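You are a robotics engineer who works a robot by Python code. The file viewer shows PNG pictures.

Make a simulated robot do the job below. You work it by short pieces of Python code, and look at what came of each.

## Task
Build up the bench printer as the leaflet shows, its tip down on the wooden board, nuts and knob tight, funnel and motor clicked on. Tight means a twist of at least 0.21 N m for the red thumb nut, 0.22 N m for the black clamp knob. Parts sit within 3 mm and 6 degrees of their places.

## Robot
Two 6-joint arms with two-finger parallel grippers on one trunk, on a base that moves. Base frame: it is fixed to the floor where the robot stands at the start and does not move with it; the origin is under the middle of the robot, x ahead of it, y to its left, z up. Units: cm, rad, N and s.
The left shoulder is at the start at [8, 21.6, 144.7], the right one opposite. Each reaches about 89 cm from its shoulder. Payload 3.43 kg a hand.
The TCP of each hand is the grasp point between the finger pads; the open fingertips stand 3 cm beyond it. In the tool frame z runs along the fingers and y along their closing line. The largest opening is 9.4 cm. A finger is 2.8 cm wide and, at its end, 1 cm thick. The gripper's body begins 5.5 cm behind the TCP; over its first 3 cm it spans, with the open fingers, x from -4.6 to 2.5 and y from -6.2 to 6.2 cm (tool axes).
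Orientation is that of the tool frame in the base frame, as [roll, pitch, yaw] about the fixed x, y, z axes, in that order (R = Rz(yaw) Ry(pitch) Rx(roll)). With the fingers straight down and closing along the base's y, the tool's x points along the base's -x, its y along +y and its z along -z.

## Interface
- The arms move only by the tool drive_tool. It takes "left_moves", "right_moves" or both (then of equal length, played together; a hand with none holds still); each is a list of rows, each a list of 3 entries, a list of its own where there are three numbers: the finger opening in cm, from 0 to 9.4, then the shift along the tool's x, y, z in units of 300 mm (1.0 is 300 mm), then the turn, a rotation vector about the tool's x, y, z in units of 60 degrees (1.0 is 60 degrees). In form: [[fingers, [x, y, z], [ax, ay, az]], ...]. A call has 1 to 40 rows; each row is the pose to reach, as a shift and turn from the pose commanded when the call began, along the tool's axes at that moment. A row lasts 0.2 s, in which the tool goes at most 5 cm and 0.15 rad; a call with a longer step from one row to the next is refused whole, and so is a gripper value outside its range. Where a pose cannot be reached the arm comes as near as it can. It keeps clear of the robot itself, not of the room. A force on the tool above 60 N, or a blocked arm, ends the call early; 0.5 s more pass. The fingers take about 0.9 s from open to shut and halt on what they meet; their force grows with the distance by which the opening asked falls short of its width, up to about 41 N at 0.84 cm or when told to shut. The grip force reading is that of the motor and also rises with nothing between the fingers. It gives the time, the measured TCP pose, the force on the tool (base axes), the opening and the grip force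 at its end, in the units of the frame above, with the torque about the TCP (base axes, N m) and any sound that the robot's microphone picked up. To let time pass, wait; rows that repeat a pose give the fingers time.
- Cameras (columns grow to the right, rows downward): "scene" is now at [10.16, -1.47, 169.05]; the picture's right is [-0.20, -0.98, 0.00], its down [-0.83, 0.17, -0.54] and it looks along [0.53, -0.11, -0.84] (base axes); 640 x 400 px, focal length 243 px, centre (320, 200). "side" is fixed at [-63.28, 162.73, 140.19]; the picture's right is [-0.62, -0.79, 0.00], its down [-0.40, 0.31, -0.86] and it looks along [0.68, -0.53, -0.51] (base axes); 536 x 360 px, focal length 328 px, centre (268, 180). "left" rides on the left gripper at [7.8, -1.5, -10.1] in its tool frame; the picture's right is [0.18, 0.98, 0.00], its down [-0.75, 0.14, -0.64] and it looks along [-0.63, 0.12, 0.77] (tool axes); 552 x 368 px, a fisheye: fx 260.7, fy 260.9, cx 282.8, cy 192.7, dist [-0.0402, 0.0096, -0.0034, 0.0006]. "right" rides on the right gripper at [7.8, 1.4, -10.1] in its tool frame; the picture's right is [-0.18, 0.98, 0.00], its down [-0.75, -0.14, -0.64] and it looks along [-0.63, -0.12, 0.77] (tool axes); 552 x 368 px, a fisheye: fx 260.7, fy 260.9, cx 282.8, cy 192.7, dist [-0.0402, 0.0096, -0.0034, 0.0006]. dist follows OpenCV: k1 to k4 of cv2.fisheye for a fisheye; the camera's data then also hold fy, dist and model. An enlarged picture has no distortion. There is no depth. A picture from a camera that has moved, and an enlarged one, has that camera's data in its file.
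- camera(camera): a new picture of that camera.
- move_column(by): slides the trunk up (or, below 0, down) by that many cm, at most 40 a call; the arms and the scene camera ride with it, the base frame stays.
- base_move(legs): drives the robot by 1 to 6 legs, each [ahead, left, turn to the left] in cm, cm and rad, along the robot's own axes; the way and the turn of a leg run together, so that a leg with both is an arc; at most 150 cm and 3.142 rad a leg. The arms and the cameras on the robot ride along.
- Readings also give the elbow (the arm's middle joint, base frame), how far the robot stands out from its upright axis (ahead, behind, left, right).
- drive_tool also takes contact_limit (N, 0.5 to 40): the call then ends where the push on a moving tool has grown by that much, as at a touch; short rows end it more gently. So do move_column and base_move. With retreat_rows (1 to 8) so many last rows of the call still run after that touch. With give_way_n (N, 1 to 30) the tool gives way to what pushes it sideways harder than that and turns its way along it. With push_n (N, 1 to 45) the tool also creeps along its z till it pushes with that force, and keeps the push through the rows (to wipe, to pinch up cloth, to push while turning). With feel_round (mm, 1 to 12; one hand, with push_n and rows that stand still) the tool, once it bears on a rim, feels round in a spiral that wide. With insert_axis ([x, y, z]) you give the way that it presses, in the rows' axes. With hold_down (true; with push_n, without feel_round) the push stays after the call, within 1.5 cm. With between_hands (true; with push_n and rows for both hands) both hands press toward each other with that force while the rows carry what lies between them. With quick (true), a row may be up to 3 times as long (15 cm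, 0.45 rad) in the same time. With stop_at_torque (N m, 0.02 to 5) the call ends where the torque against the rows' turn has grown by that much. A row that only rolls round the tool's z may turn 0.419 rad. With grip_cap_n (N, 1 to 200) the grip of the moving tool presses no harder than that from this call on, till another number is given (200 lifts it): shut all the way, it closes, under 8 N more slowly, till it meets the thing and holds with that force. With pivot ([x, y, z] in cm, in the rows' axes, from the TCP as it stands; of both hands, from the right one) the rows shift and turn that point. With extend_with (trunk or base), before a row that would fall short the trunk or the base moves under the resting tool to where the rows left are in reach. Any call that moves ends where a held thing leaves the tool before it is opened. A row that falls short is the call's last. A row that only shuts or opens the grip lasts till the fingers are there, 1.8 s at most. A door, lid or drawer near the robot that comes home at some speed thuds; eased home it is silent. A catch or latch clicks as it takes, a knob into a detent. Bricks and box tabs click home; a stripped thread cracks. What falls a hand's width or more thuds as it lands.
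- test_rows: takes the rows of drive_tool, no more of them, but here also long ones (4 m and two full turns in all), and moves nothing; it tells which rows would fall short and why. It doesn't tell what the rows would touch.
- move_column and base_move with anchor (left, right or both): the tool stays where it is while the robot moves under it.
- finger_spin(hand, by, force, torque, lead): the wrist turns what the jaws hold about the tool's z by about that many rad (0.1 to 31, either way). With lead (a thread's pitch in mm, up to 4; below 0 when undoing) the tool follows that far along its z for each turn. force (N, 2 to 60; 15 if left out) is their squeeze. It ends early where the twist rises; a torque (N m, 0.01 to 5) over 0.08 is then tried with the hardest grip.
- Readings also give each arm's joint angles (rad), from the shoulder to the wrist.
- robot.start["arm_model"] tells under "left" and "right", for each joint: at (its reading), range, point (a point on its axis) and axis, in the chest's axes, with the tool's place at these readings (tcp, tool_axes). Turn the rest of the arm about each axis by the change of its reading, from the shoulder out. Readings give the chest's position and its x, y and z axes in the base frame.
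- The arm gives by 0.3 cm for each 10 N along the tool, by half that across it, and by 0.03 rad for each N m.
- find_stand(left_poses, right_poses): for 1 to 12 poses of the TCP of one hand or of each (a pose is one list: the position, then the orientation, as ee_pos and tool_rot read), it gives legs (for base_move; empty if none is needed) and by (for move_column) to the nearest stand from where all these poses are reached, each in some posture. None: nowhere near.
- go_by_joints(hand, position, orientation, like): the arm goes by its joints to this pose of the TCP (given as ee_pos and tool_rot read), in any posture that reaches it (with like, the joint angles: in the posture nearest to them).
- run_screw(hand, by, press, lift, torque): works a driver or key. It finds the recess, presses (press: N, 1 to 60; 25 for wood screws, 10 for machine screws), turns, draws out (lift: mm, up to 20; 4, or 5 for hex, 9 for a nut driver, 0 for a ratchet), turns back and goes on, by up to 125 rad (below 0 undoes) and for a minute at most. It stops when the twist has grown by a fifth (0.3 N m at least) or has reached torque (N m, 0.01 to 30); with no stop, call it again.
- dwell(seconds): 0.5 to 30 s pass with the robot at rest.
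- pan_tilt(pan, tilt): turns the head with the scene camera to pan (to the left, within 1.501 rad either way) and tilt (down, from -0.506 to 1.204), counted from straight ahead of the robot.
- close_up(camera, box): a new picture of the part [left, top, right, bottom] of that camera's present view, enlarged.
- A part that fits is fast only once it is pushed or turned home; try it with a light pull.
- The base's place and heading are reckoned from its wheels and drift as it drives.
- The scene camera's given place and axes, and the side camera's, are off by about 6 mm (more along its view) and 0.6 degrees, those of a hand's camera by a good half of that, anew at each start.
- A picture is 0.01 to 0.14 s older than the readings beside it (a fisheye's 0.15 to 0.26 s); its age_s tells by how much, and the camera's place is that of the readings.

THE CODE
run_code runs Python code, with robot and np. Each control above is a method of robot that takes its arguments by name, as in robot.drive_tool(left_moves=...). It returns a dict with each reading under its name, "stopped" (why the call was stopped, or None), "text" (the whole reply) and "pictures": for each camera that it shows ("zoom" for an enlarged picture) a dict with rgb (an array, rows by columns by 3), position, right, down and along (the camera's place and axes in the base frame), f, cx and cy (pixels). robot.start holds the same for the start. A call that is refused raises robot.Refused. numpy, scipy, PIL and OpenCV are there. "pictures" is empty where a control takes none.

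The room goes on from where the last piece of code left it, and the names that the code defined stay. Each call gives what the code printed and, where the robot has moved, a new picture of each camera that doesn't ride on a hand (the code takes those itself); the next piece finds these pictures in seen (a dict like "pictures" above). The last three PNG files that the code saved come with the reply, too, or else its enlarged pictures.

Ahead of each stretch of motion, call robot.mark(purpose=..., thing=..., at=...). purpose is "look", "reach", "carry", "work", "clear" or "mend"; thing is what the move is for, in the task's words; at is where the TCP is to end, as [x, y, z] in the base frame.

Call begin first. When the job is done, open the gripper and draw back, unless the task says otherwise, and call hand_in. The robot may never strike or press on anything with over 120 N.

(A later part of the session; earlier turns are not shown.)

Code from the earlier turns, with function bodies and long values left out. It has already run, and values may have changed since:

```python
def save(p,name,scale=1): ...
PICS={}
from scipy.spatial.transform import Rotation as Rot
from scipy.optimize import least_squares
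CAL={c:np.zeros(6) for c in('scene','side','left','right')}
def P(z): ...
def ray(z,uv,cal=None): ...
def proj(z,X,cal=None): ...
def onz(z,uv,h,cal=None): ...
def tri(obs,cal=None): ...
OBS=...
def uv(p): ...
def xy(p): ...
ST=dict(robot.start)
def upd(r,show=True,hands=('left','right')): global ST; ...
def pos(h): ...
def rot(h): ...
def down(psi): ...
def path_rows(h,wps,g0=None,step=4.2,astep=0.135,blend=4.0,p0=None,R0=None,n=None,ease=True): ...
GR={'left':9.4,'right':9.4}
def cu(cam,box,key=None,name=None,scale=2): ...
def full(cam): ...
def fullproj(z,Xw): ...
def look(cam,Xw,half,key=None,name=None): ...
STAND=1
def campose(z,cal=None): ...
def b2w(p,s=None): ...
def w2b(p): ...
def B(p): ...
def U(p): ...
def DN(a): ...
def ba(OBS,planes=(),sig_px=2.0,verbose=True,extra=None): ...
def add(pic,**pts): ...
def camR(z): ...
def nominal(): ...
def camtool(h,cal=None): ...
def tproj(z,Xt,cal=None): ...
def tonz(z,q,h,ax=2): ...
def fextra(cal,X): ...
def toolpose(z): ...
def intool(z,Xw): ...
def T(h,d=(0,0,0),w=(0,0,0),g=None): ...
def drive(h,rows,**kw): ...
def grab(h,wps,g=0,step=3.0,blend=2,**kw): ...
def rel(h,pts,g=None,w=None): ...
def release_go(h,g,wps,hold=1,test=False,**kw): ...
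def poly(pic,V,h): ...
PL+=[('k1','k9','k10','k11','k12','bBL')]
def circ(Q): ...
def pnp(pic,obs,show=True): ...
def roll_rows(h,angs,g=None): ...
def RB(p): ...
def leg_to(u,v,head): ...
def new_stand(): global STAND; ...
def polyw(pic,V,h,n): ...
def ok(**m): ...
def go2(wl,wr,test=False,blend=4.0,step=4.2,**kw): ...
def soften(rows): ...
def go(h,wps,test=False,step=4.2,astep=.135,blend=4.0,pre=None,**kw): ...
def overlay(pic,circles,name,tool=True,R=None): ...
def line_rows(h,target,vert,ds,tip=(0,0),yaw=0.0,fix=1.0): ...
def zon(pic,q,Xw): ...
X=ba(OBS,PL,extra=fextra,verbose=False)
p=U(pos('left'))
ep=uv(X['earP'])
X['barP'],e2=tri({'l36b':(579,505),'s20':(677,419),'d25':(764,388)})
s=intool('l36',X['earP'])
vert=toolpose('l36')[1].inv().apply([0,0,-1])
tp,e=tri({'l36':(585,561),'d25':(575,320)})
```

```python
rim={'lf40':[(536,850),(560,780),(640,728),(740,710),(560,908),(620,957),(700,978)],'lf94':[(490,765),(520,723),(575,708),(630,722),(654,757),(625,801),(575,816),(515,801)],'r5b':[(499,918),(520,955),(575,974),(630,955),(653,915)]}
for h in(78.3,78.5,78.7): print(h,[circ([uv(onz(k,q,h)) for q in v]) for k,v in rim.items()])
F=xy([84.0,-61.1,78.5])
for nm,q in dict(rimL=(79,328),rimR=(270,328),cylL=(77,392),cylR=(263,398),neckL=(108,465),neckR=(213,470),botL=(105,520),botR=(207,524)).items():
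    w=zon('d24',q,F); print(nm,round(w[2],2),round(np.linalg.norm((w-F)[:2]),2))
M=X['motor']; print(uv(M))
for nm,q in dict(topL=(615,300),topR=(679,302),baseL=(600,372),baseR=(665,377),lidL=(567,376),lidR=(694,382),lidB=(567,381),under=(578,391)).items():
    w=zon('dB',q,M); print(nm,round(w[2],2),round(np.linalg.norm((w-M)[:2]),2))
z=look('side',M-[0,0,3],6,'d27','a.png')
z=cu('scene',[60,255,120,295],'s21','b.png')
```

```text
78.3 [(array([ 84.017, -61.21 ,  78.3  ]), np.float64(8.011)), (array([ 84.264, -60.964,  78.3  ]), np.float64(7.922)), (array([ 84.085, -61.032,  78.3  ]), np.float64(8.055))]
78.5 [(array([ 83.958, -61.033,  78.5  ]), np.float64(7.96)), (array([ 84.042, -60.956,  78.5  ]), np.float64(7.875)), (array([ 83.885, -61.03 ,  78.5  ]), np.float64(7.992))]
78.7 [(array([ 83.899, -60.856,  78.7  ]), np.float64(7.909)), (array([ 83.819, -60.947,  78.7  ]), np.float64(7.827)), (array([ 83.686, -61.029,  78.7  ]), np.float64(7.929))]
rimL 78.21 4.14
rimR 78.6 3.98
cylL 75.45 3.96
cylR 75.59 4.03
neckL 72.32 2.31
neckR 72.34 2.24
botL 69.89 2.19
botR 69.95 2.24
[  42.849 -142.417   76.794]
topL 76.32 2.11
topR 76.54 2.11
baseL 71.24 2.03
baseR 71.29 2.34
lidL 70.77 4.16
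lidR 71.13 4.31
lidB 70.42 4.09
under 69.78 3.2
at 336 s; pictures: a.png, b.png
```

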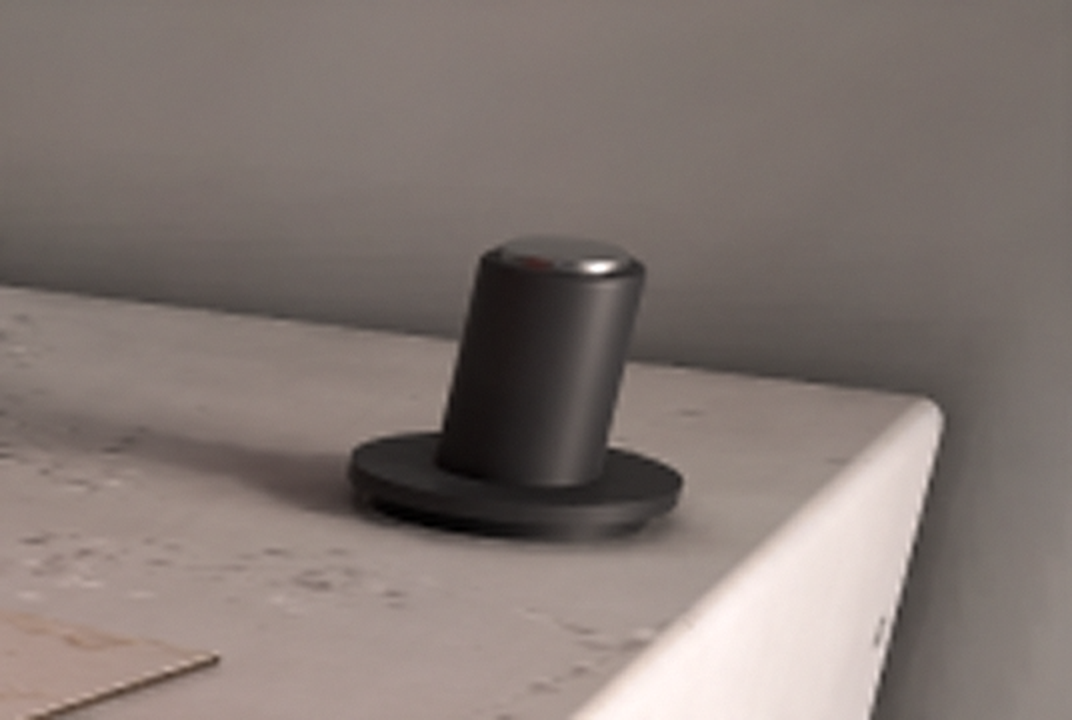

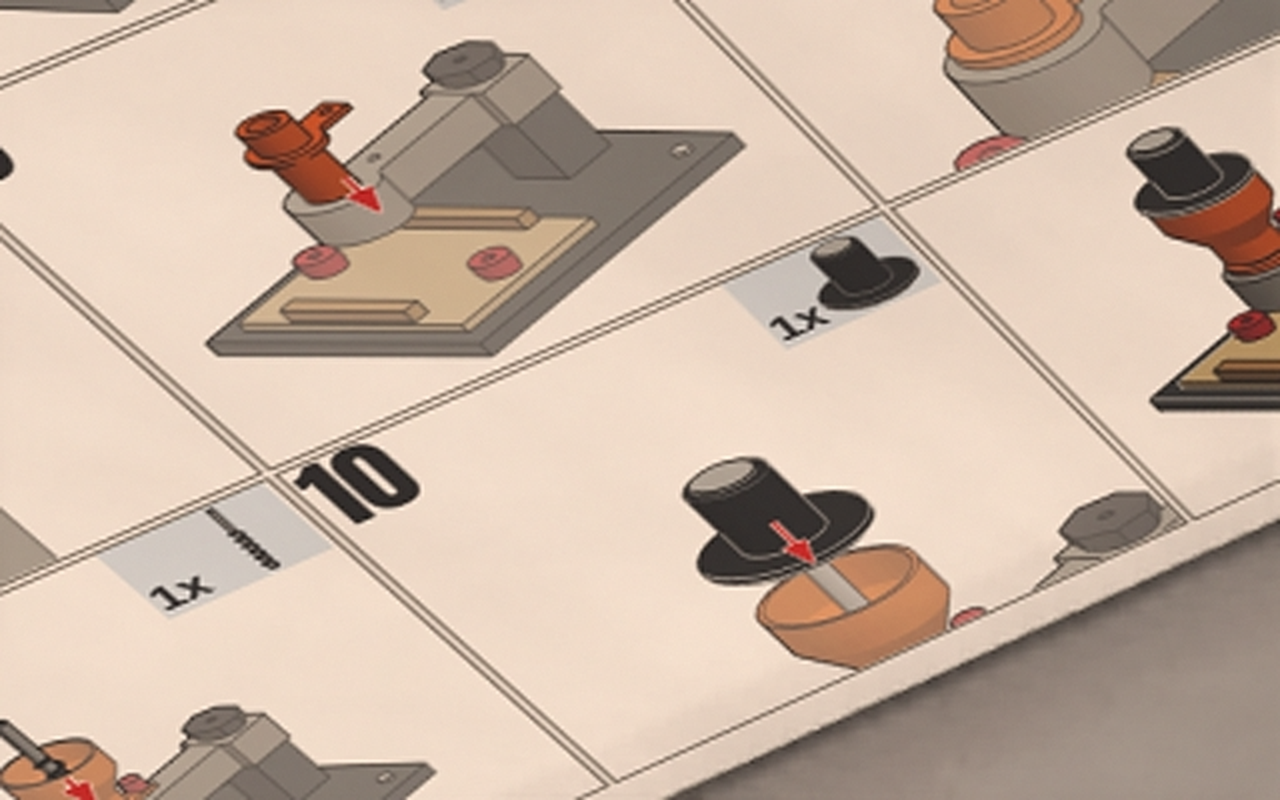

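```python
rb=U(np.r_[ST['robot x, y, heading'][:2],0]); print(rb)
sh=np.array([2.6-rb[0],-73-rb[1],0]); TILT=np.radians(18)
def DT(a,t=TILT): return DN(a)*Rot.from_rotvec([0,-t,0])
Fu=np.array([83.95,-61.0,77.6]); Mo=uv(X['motor'])
Rf=DT(-5); tf=lambda G: B(G)-Rf.apply([0,0,2.1])
p=U(pos('left'))
wl=[(B(p+[0,0,7.5]),None,None),(tf(Fu-sh+[0,0,4.5+22]),Rf,9.4)]
wr=[(B(np.r_[Mo[:2],81.5+22]-sh),DN(-50),6.6)]
n=len(path_rows('left',wl,g0=3.2))
a=[[3.2,[0,0,0],[0,0,0]]]+path_rows('left',wl,g0=3.2); b=path_rows('right',wr,n=n+1)
ok(left_moves=a,right_moves=b)
robot.mark(purpose='reach',thing='funnel',at=tf(Fu).tolist())
upd(robot.drive_tool(left_moves=a,right_moves=b)); GR.update(left=9.4,right=6.6)
z=look('side',X['earP']+[0,0,-3],10,'d28','c.png')
leg=leg_to(2.6,-73,ST['robot x, y, heading'][2]+CAL[('st',STAND)][5]); print(leg)
upd(robot.base_move(legs=[leg])); new_stand()
z=look('scene',xy([66,-61,75]),22,'s22','a.png')
z=cu('left',[170,20,400,240],'l38','b.png')
```

```text
[  2.622 -48.641   0.002]
clock: 338.7 | left_ee_pos: [90.48, -9.47, 106.1] | left_tool_rot: [-3.141, 0.312, -2.921] | left_contact_force: [0.8, 0.2, -0.1] | left_ft_torque: [-0.01, 0.02, -0.03] | left_gripper_width: 9.38 | left_finger_force: 0.1 | right_ee_pos: [75.91, -99.65, 103.6] | right_tool_rot: [3.139, 0.001, 2.569] | right_contact_force: [-0.2, 0.3, -0.3] | right_ft_torque: [0.02, 0.02, -0.02] | right_gripper_width: 6.43 | right_finger_force: 0.0 | left joints allow a turn about the tool's z of: [2.967, -2.967] | right joints allow a turn about the tool's z of: [2.967, -2.967] | trunk travel left (down, up): [-76.9, 7.1] | robot x, y, heading: [17.13, -45.01, -0.004] | chest position: [17.03, -45.24, 143.7] | stops so far: 1
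[7.257120223284684, -23.252590898084026, 0.0]
clock: 341.1 | left_ee_pos: [97.7, -33.03, 106.09] | left_tool_rot: [3.14, 0.312, -2.919] | left_contact_force: [1.0, -0.5, 0.2] | left_ft_torque: [0.02, -0.03, -0.01] | left_gripper_width: 9.38 | left_finger_force: 0.1 | right_ee_pos: [83.22, -123.03, 103.44] | right_tool_rot: [3.139, 0.0, 2.57] | right_contact_force: [-0.6, 0.8, 0.0] | right_ft_torque: [0.04, -0.02, -0.01] | right_gripper_width: 6.43 | right_finger_force: 0.0 | trunk travel left (down, up): [-76.9, 7.1] | robot x, y, heading: [23.78, -68.79, -0.003] | chest position: [24.14, -68.88, 143.64] | stops so far: 1
at 341 s; pictures: scene, side, c.png, a.png, b.png
```

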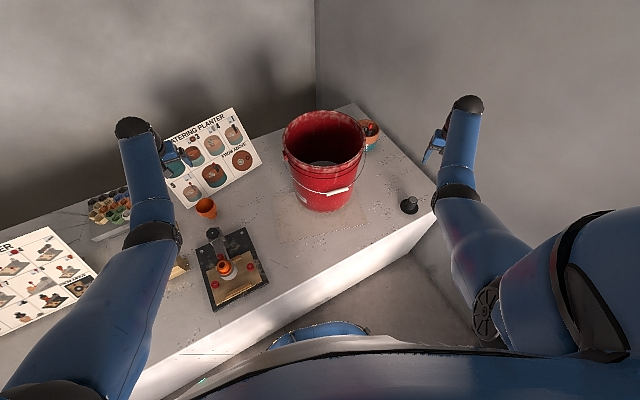

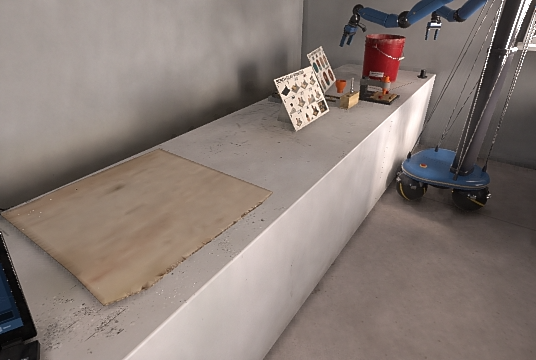

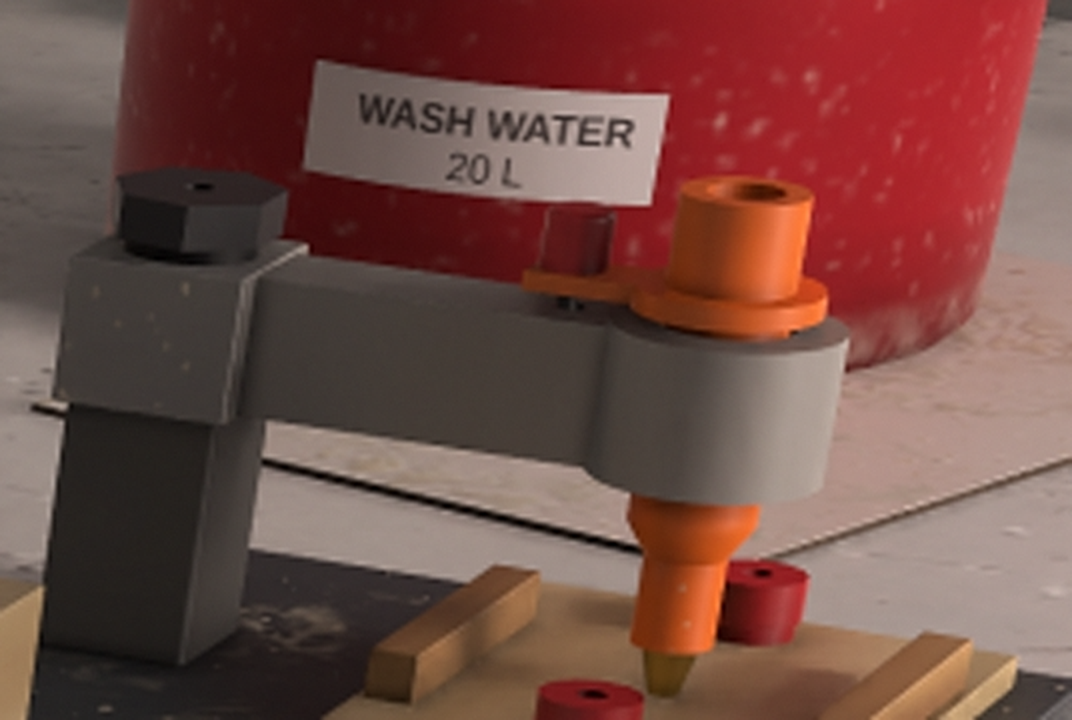

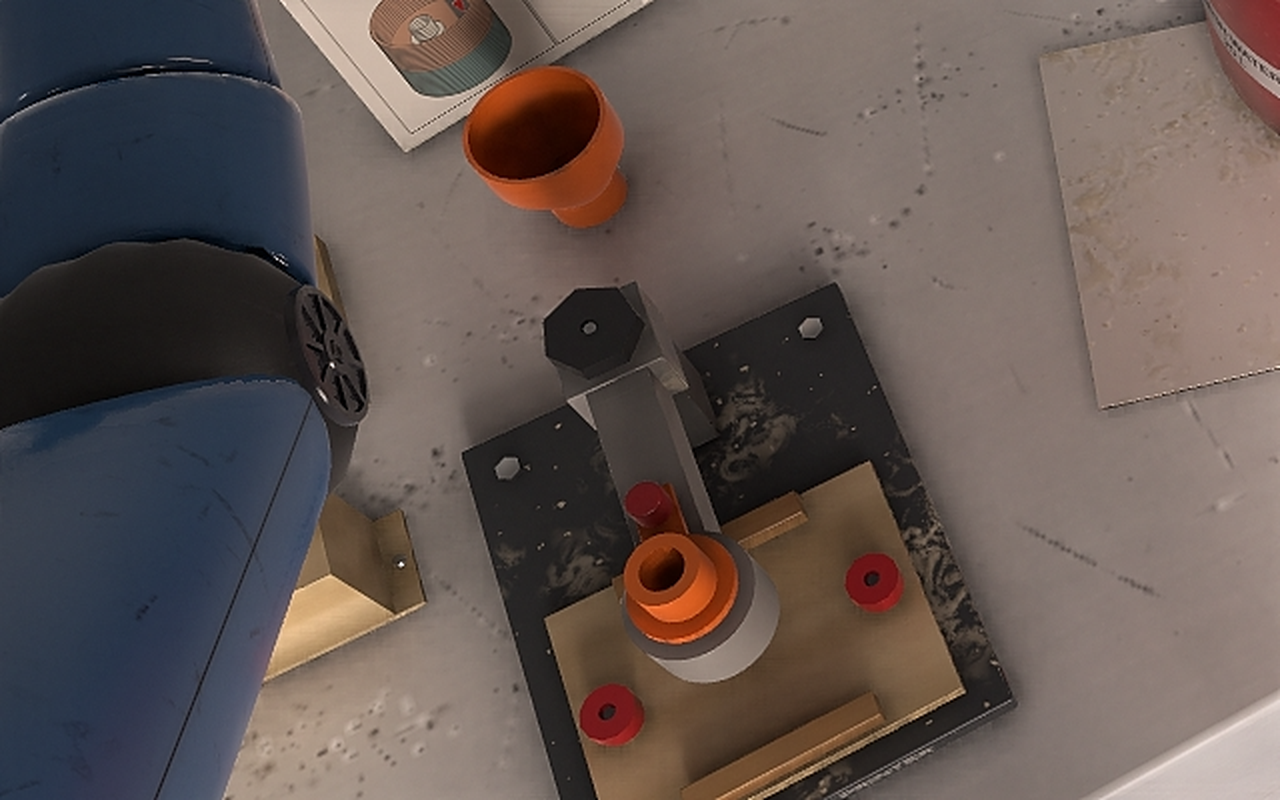

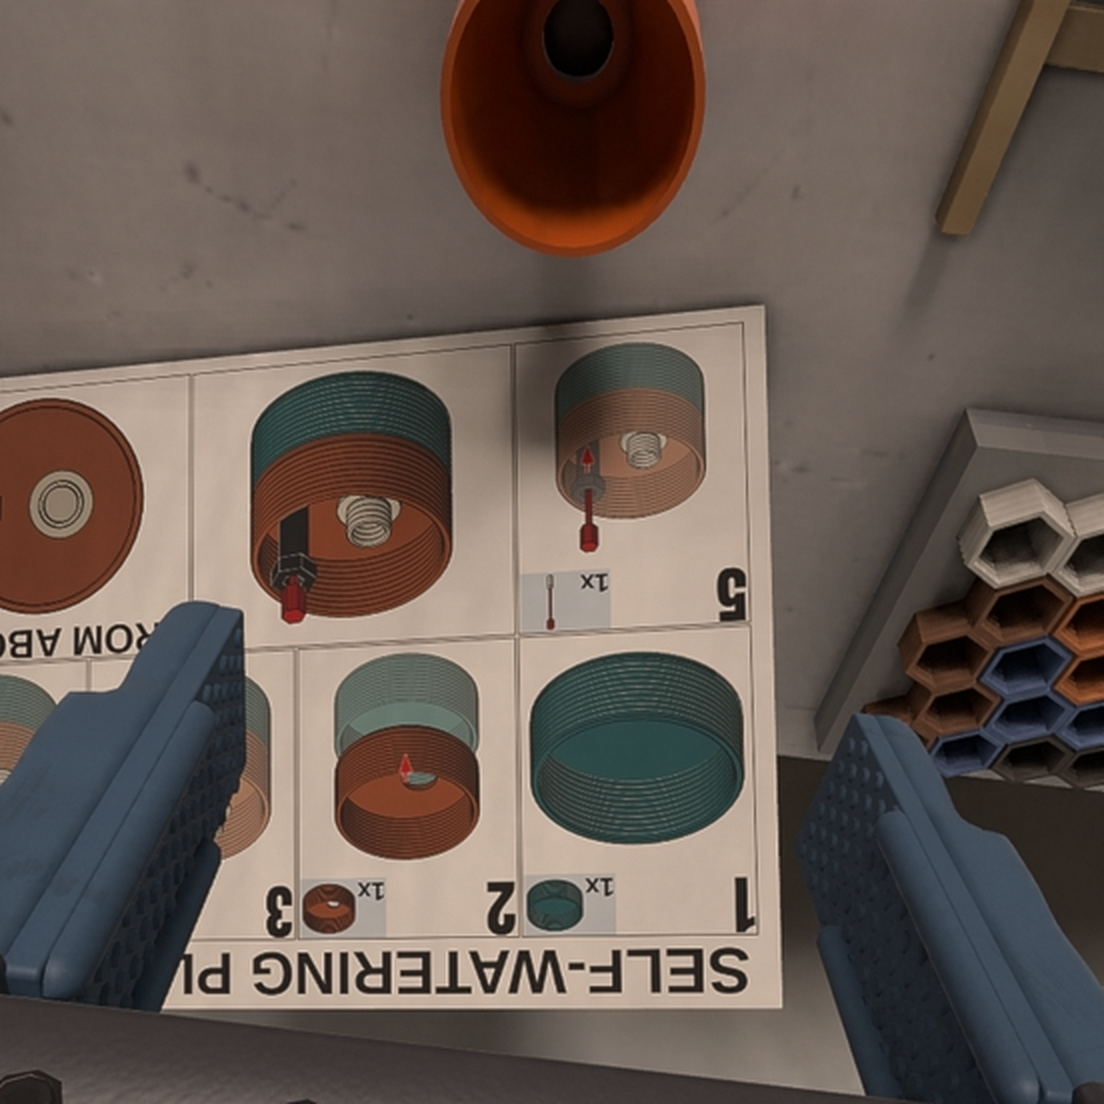

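```python
add('s22',boltL=(507,468),boltR=(810,327),pstud=(590,328),mat=(1101,408),bBL=(461,454),bBR=(836,282),studL=(607,713),studR=(872,579),k6=(563,505),k11=(558,426),k3=(930,726))
keep={k:X[k] for k in('ringP','pinP','earP','barP')}
nominal(); X=ba(OBS,PL,extra=fextra,verbose=False); X.update(keep); print(CAL[('st',STAND)],U(pos('left')),U(pos('right')))
robot.mark(purpose='reach',thing='funnel and motor',at=tf(Fu).tolist())
upd(robot.move_column(by=-22))
z=cu('left',[170,20,400,240],'l39','a.png')
z=cu('right',[190,70,390,240],'r9','b.png')
z=look('side',xy([76,-61,82]),14,'d29','c.png')
```

```text
[ 0.113 -0.569 -0.003  0.     0.     0.006] [ 83.216 -60.805 106.084] [  42.996 -142.61   103.435]
clock: 344.3 | left_ee_pos: [97.63, -32.66, 84.16] | left_tool_rot: [-3.141, 0.312, -2.921] | left_contact_force: [0.2, -0.2, -0.3] | left_ft_torque: [-0.05, 0.03, 0.0] | left_gripper_width: 9.38 | left_finger_force: 0.1 | right_ee_pos: [83.04, -122.92, 81.66] | right_tool_rot: [3.139, 0.002, 2.572] | right_contact_force: [-0.5, -0.2, 0.4] | right_ft_torque: [-0.01, 0.01, 0.02] | right_gripper_width: 6.43 | right_finger_force: 0.0 | trunk travel left (down, up): [-54.9, 29.1] | robot x, y, heading: [23.76, -68.75, -0.003] | chest position: [23.99, -68.63, 121.7] | stops so far: 1
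at 344 s; pictures: scene, side, a.png, b.png, c.png
```

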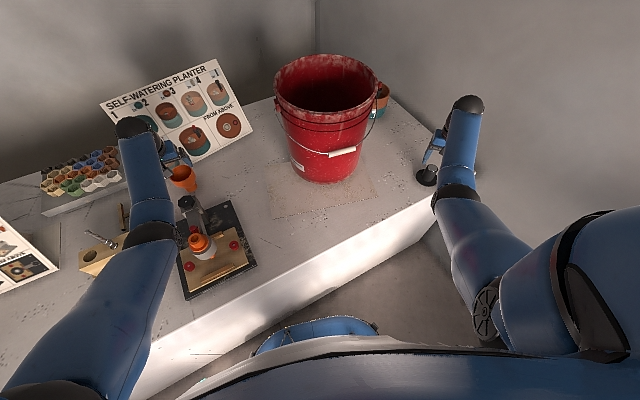

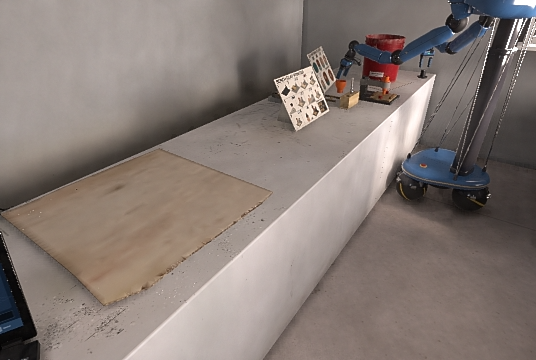

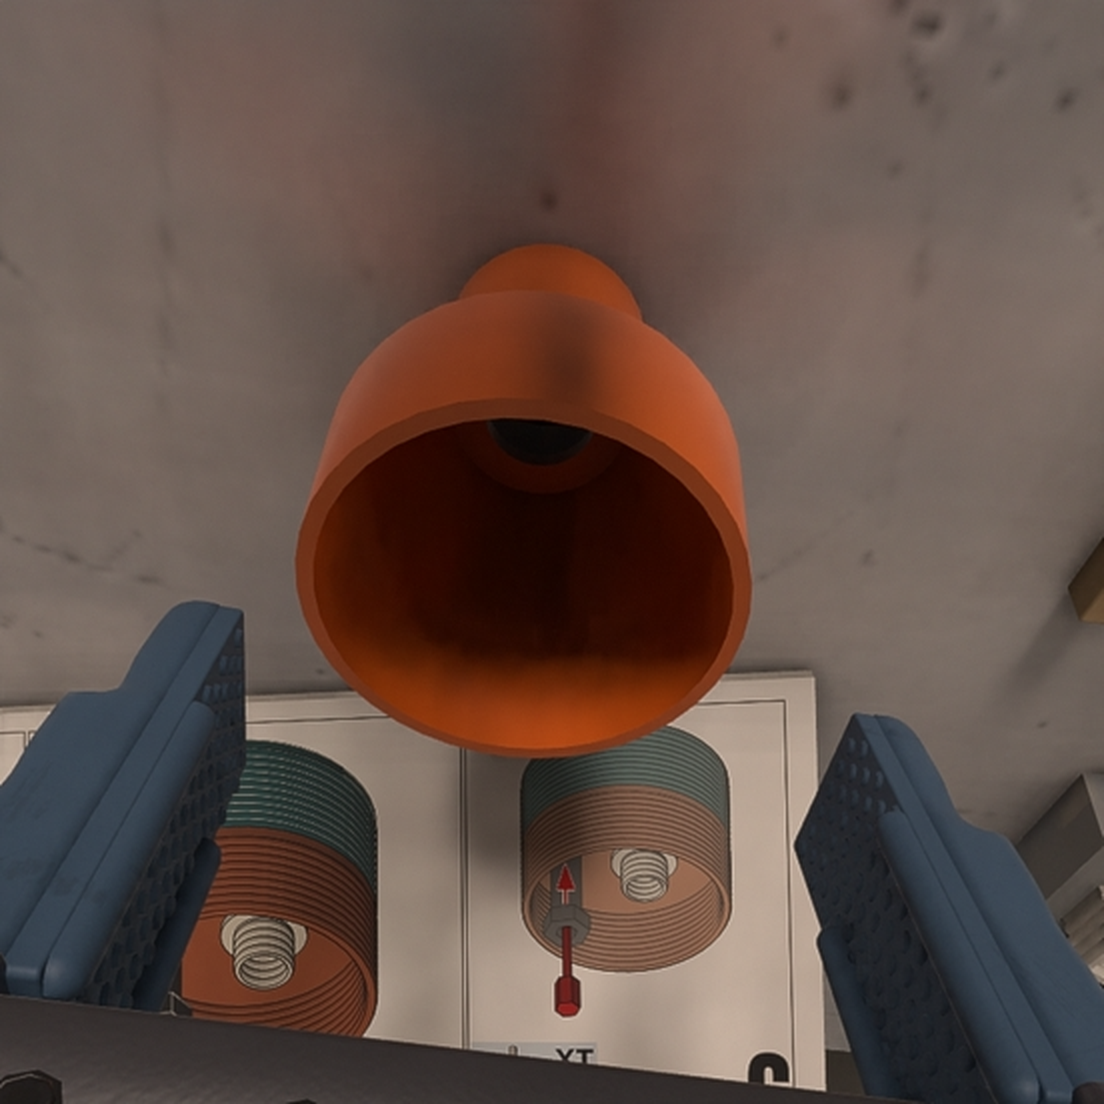

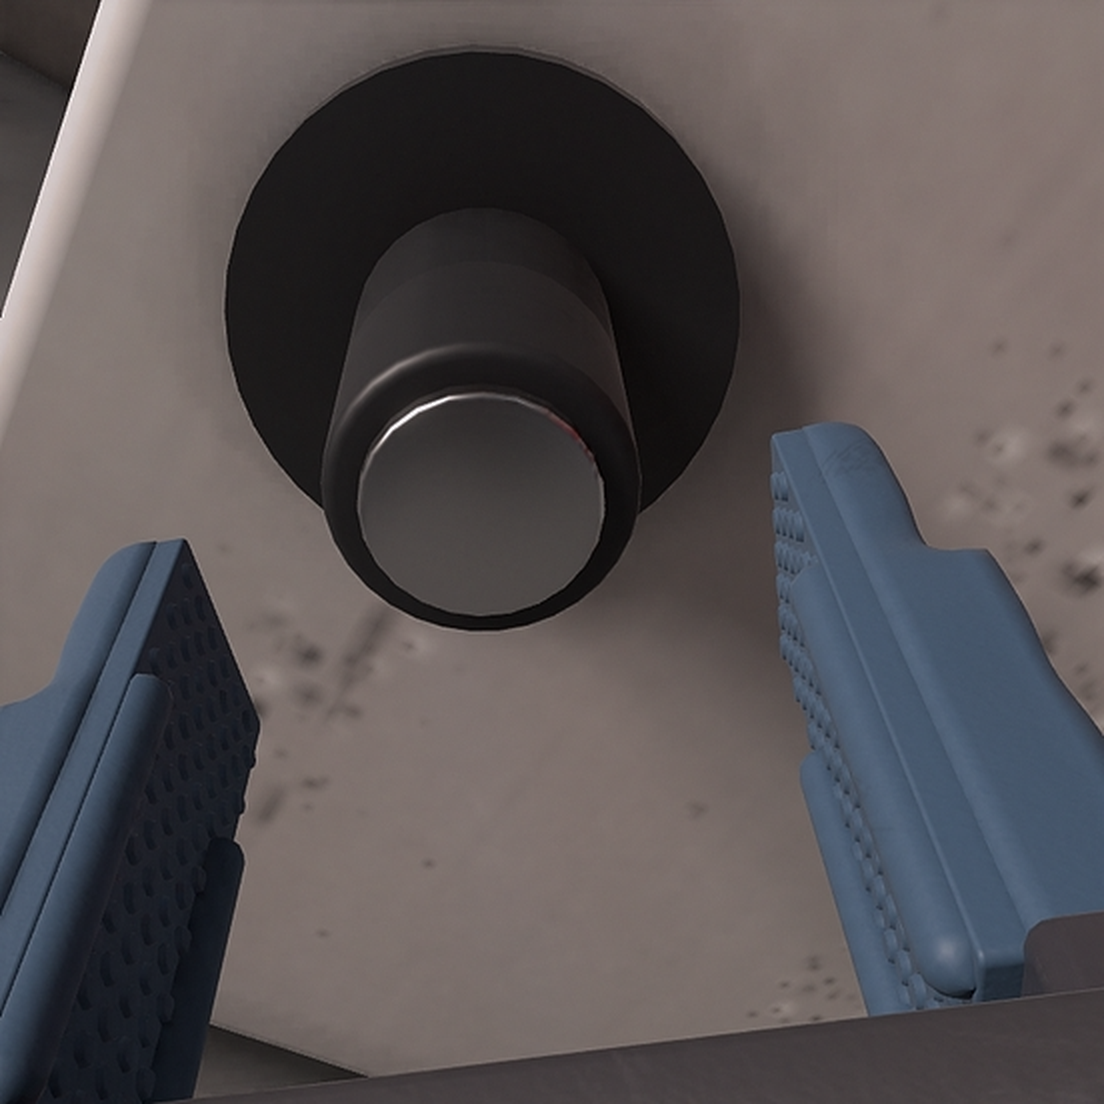

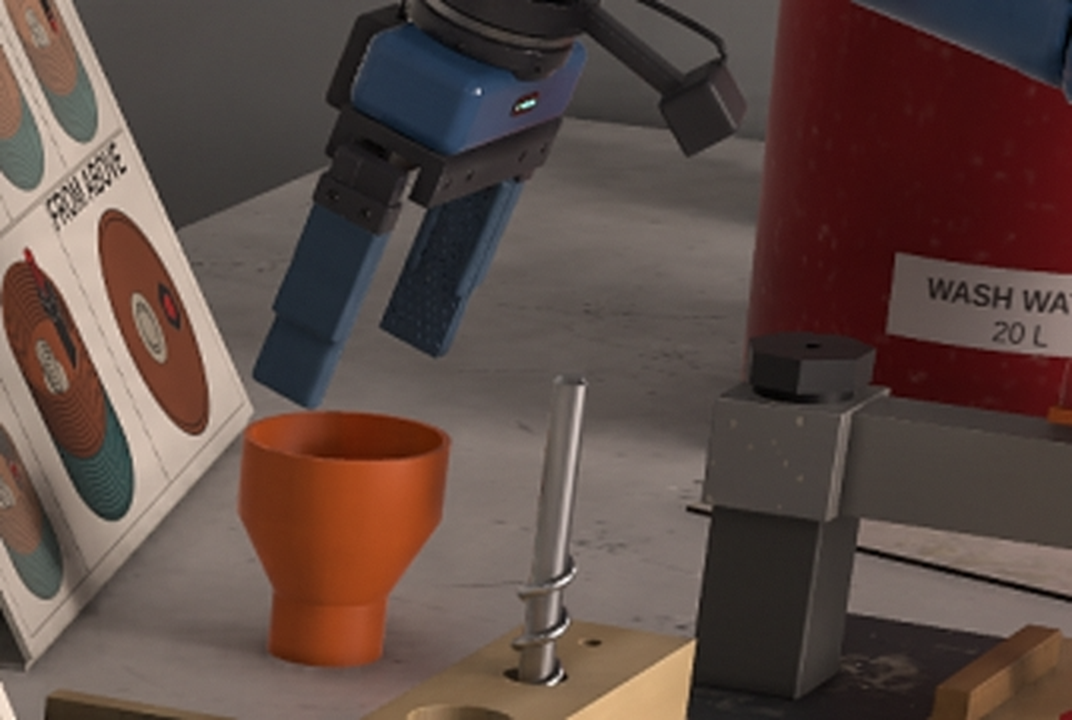

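```python
nominal()
RIM=[(295,565),(325,478),(400,423),(505,397),(610,413),(700,470),(752,585),(720,678),(640,737),(530,759),(420,735),(335,672)]
for h in(78.4,78.5,78.6):
    c,D=circ([onz('l39',q,h) for q in RIM]); print(uv(c),D,intool('l39',c))
vl=toolpose('l39')[1].inv().apply([0,0,-1]); print(vl)
print('bottom',circ([uv(onz('l39',q,70.1)) for q in[(460,295),(490,260),(548,243),(605,263),(640,310)]]))
CAP=[(359,500),(395,428),(482,394),(570,428),(603,505),(570,580),(482,615),(395,580)]
LID=[(224,300),(280,142),(380,68),(480,52),(590,75),(690,160),(740,305),(700,440),(645,508),(320,505),(260,430)]
for h in(76.7,76.8,76.9):
    c,D=circ([onz('r9',q,h) for q in CAP]); print(uv(c),D,intool('r9',c))
for h in(71.0,71.2,71.4):
    c,D=circ([onz('r9',q,h) for q in LID]); print(uv(c),D,intool('r9',c))
vr=toolpose('r9')[1].inv().apply([0,0,-1]); print(vr)
```

```text
[ 84.104 -61.043  78.4  ] 8.061 [ 0.845 -0.544  5.68 ]
[ 84.013 -61.044  78.5  ] 7.999 [ 0.9   -0.553  5.557]
[ 83.922 -61.045  78.6  ] 7.937 [ 0.956 -0.561  5.434]
[0.307 0.001 0.952]
bottom (array([ 83.915, -61.038,  70.1  ]), np.float64(4.421))
[  42.785 -142.494   76.7  ] 3.178 [ 0.039 -0.158  4.984]
[  42.759 -142.447   76.8  ] 3.156 [ 0.091 -0.146  4.884]
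[  42.734 -142.4     76.9  ] 3.134 [ 0.143 -0.135  4.784]
[  42.716 -142.431   71.   ] 8.433 [ 0.143 -0.188 10.684]
[  42.681 -142.364   71.2  ] 8.349 [ 0.217 -0.171 10.484]
[  42.645 -142.297   71.4  ] 8.266 [ 0.291 -0.154 10.284]
[ 0.002 -0.003  1.   ]
at 344 s; pictures: none, as the robot has not moved
```

```python
sL_=np.array([1.176,-.55,4.32]); pts=[sL_-vl*d for d in(3.8,2.7,1.5,.5,0)]
a=rel('left',pts,g=9.4)+rel('left',[sL_],g=0)
pr_=[(.12,-.17,d) for d in(1.1,3.0,5.0,6.5,7.1)]
b=rel('right',pr_,g=6.5)+rel('right',[pr_[-1]],g=0)
ok(left_moves=a,right_moves=b)
upd(robot.drive_tool(left_moves=a,right_moves=b)); GR.update(left=0,right=0)
z=cu('left',[170,20,400,240],'l40')
assert 7.4<ST['left_gripper_width']<8.2 and 3.8<ST['right_gripper_width']<4.4
robot.mark(purpose='carry',thing='funnel',at=tf(np.array([51.25,-61.15,91.0])).tolist())
upd(robot.move_column(by=21))
z=cu('left',[170,20,400,240],'l41','a.png')
z=cu('right',[170,50,400,240],'r10','b.png')
z=look('side',xy([80,-61,96]),12,'d30','c.png')
```

```text
clock: 347.6 | left_ee_pos: [97.94, -33.13, 79.57] | left_tool_rot: [-3.141, 0.31, -2.921] | left_contact_force: [0.4, 1.2, 0.1] | left_ft_torque: [0.03, -0.01, -0.01] | left_gripper_width: 7.85 | left_finger_force: 40.5 | right_ee_pos: [82.94, -122.97, 74.43] | right_tool_rot: [3.14, 0.002, 2.572] | right_contact_force: [0.1, 0.4, -0.1] | right_ft_torque: [0.0, 0.0, -0.02] | right_gripper_width: 4.14 | right_finger_force: 40.5 | left joints allow a turn about the tool's z of: [2.967, -2.967] | right joints allow a turn about the tool's z of: [2.967, -2.967] | trunk travel left (down, up): [-54.9, 29.1] | robot x, y, heading: [23.76, -68.75, -0.003] | chest position: [24.04, -68.66, 121.69] | stops so far: 1
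clock: 350.8 | left_ee_pos: [97.87, -33.31, 100.28] | left_tool_rot: [3.141, 0.309, -2.919] | left_contact_force: [0.0, -0.3, -0.7] | left_ft_torque: [-0.01, 0.03, -0.02] | left_gripper_width: 7.85 | left_finger_force: 40.7 | right_ee_pos: [82.96, -123.03, 95.34] | right_tool_rot: [3.14, 0.001, 2.572] | right_contact_force: [0.1, -0.1, -3.0] | right_ft_torque: [-0.02, 0.0, -0.04] | right_gripper_width: 4.14 | right_finger_force: 41.2 | trunk travel left (down, up): [-75.9, 8.1] | robot x, y, heading: [23.76, -68.75, -0.003] | chest position: [24.18, -68.72, 142.59] | stops so far: 1
at 351 s; pictures: scene, side, a.png, b.png, c.png
```

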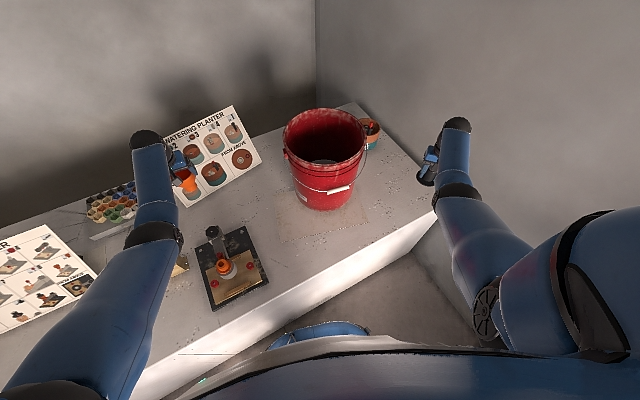

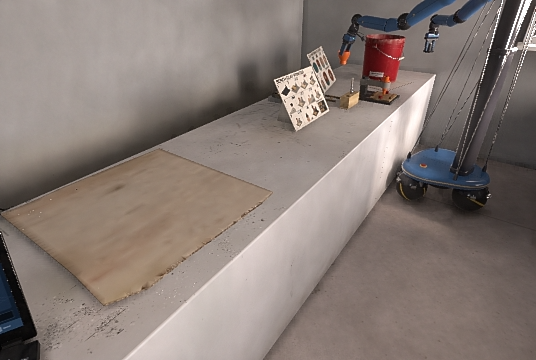

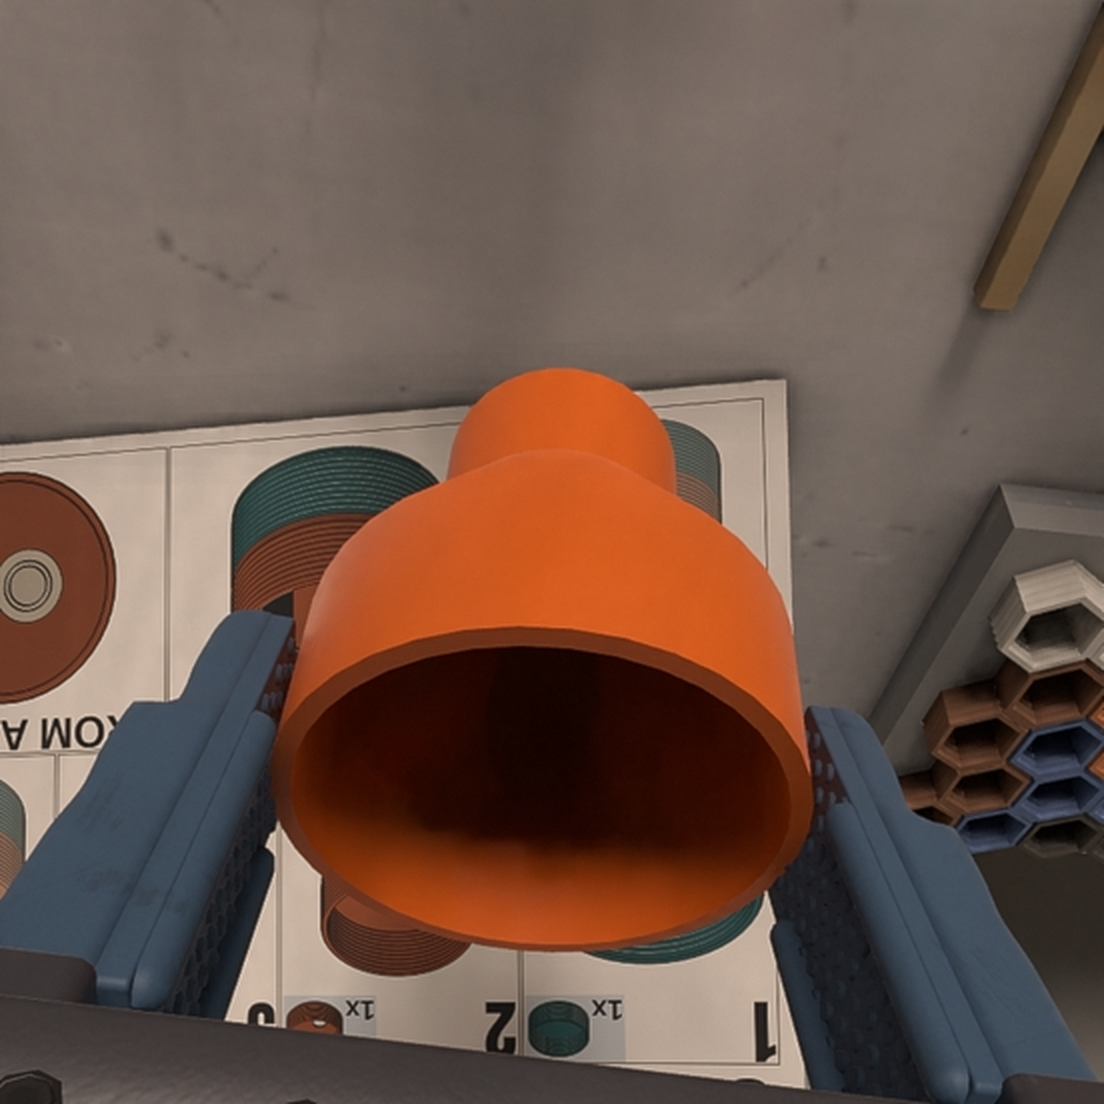

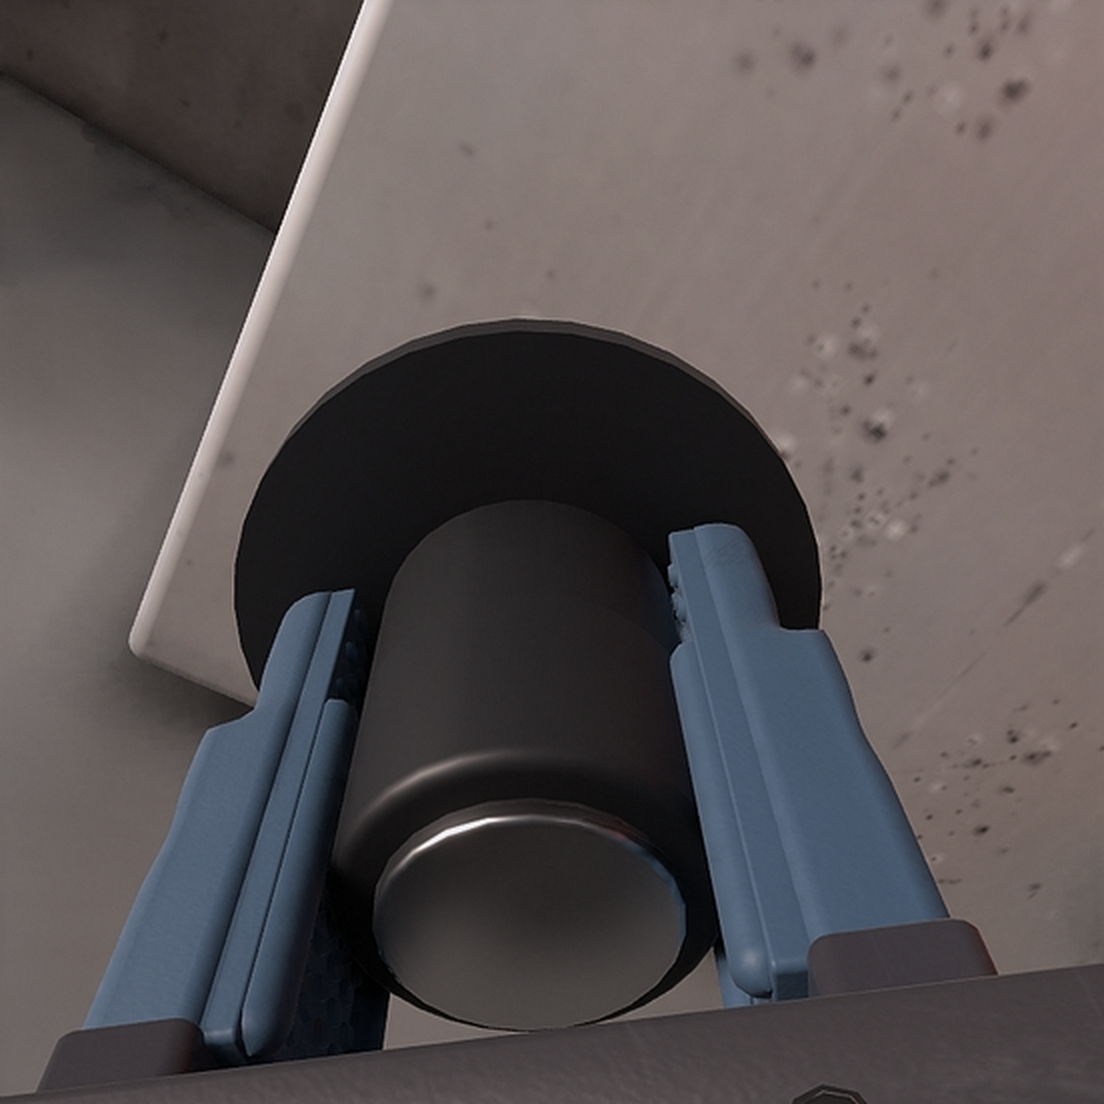

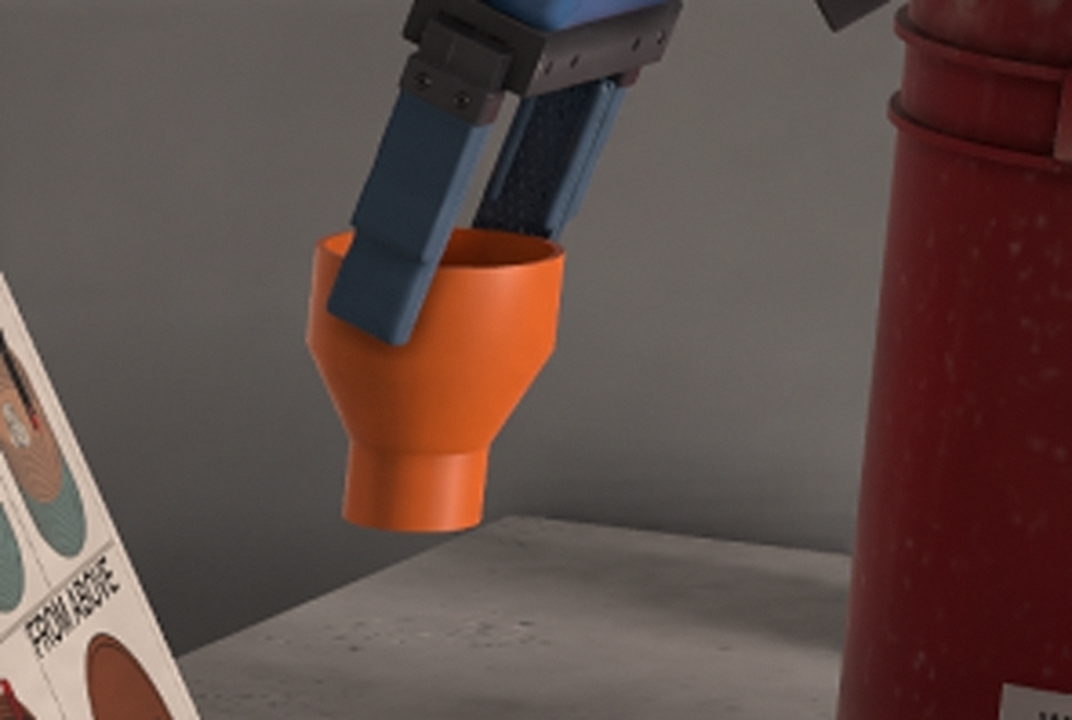

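```python
def fit_axis(pic,circs,c0,v0,prior=None):
    """circs: (offset along axis, radius, pixels). Returns the axis' origin and direction in the tool frame"""
    z=P(pic); p,R=camtool(z['cam'])
    def unpack(x): v=np.array([x[3],x[4],0.]); v[2]=np.sqrt(1-v@v); return x[:3],v
    def res(x):
        c,v=unpack(x); r=[]
        for off,rad,Q in circs:
            for q in Q:
                d=R@np.array([(q[0]/2-z['cx'])/z['f'],(q[1]/2-z['cy'])/z['f'],1]); cc=c+off*v; w=p+d*((cc-p)@v)/(d@v); r.append((np.linalg.norm(w-cc)-rad)/.02)
        if prior: r+=list((x[3:]-np.array(v0)[:2])/prior)
        return r
    s=least_squares(res,np.r_[c0,v0[:2]]); print('fit res',np.round(s.fun,1)); return unpack(s.x)
RIM=[(272,775),(310,697),(400,648),(525,627),(650,641),(750,690),(813,800),(775,880),(680,932),(560,951),(440,936),(330,885)]
BOT=[(452,450),(475,405),(515,377),(560,368),(605,377),(648,407),(673,450)]
fc,fv=fit_axis('l41',[(0,4.0,RIM),(8.4,2.2,BOT)],[-.276,0,1.243],vl); print(fc,fv)
fc,fv=fit_axis('l41',[(0,4.0,RIM),(8.4,2.2,BOT)],[-.276,0,1.243],vl,prior=.005); print(fc,fv,fc+8.4*fv)
print(np.abs(PICS['l40']['rgb'][150:480,140:410,0].astype(float)-PICS['l40']['rgb'][150:480,140:410,2]>40).sum(),np.abs(PICS['l41']['rgb'][150:480,140:410,0].astype(float)-PICS['l41']['rgb'][150:480,140:410,2]>40).sum())
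fb=fc+8.4*fv; Rg=DT(-10); bp=uv(X['barP'])
t1=B(bp+[0,0,4.5])-Rg.apply(fb); t2=B(bp+[0,0,2.6])-Rg.apply(fb)
robot.mark(purpose='carry',thing='funnel',at=(B(bp+[0,0,-2.4])-Rg.apply(fb)).tolist())
go('left',[(t1,Rg,None),(t2,None,None)],blend=4)
z=cu('left',[170,0,400,240],'l42','a.png')
z=look('side',X['barP']+[0,0,3],9,'d31','b.png')
save(PICS['l40'],'c.png',2)
```

```text
fit res [-2.  -0.8 -1.5 -0.   2.2  0.4 -2.4 -2.2 -2.5  0.7  2.1  2.4 -1.4 -0.9  0.1  0.9  0.7  0.4  2.7]
[-0.36   0.009  1.054] [ 0.312 -0.009  0.95 ]
fit res [-2.2 -1.1 -1.8 -0.2  2.2  0.5 -2.3 -2.2 -2.6  0.6  2.2  2.4 -1.1 -0.7  0.3  1.   0.7  0.3  2.5  0.9 -1.9]
[-0.359  0.005  1.054] [ 0.312 -0.008  0.95 ] [ 2.261 -0.064  9.034]
49891 50193
clock: 353.6 | left_ee_pos: [66.59, -42.6, 98.03] | left_tool_rot: [3.14, 0.315, -3.023] | left_contact_force: [0.7, 0.4, -0.6] | left_ft_torque: [0.0, 0.0, -0.02] | left_gripper_width: 7.85 | left_finger_force: 40.3 | left joints allow a turn about the tool's z of: [2.967, -2.967] | trunk travel left (down, up): [-75.9, 8.1] | robot x, y, heading: [23.77, -68.75, -0.003] | chest position: [24.05, -68.65, 142.61] | stops so far: 1
at 354 s; pictures: scene, side, a.png, b.png, c.png
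```

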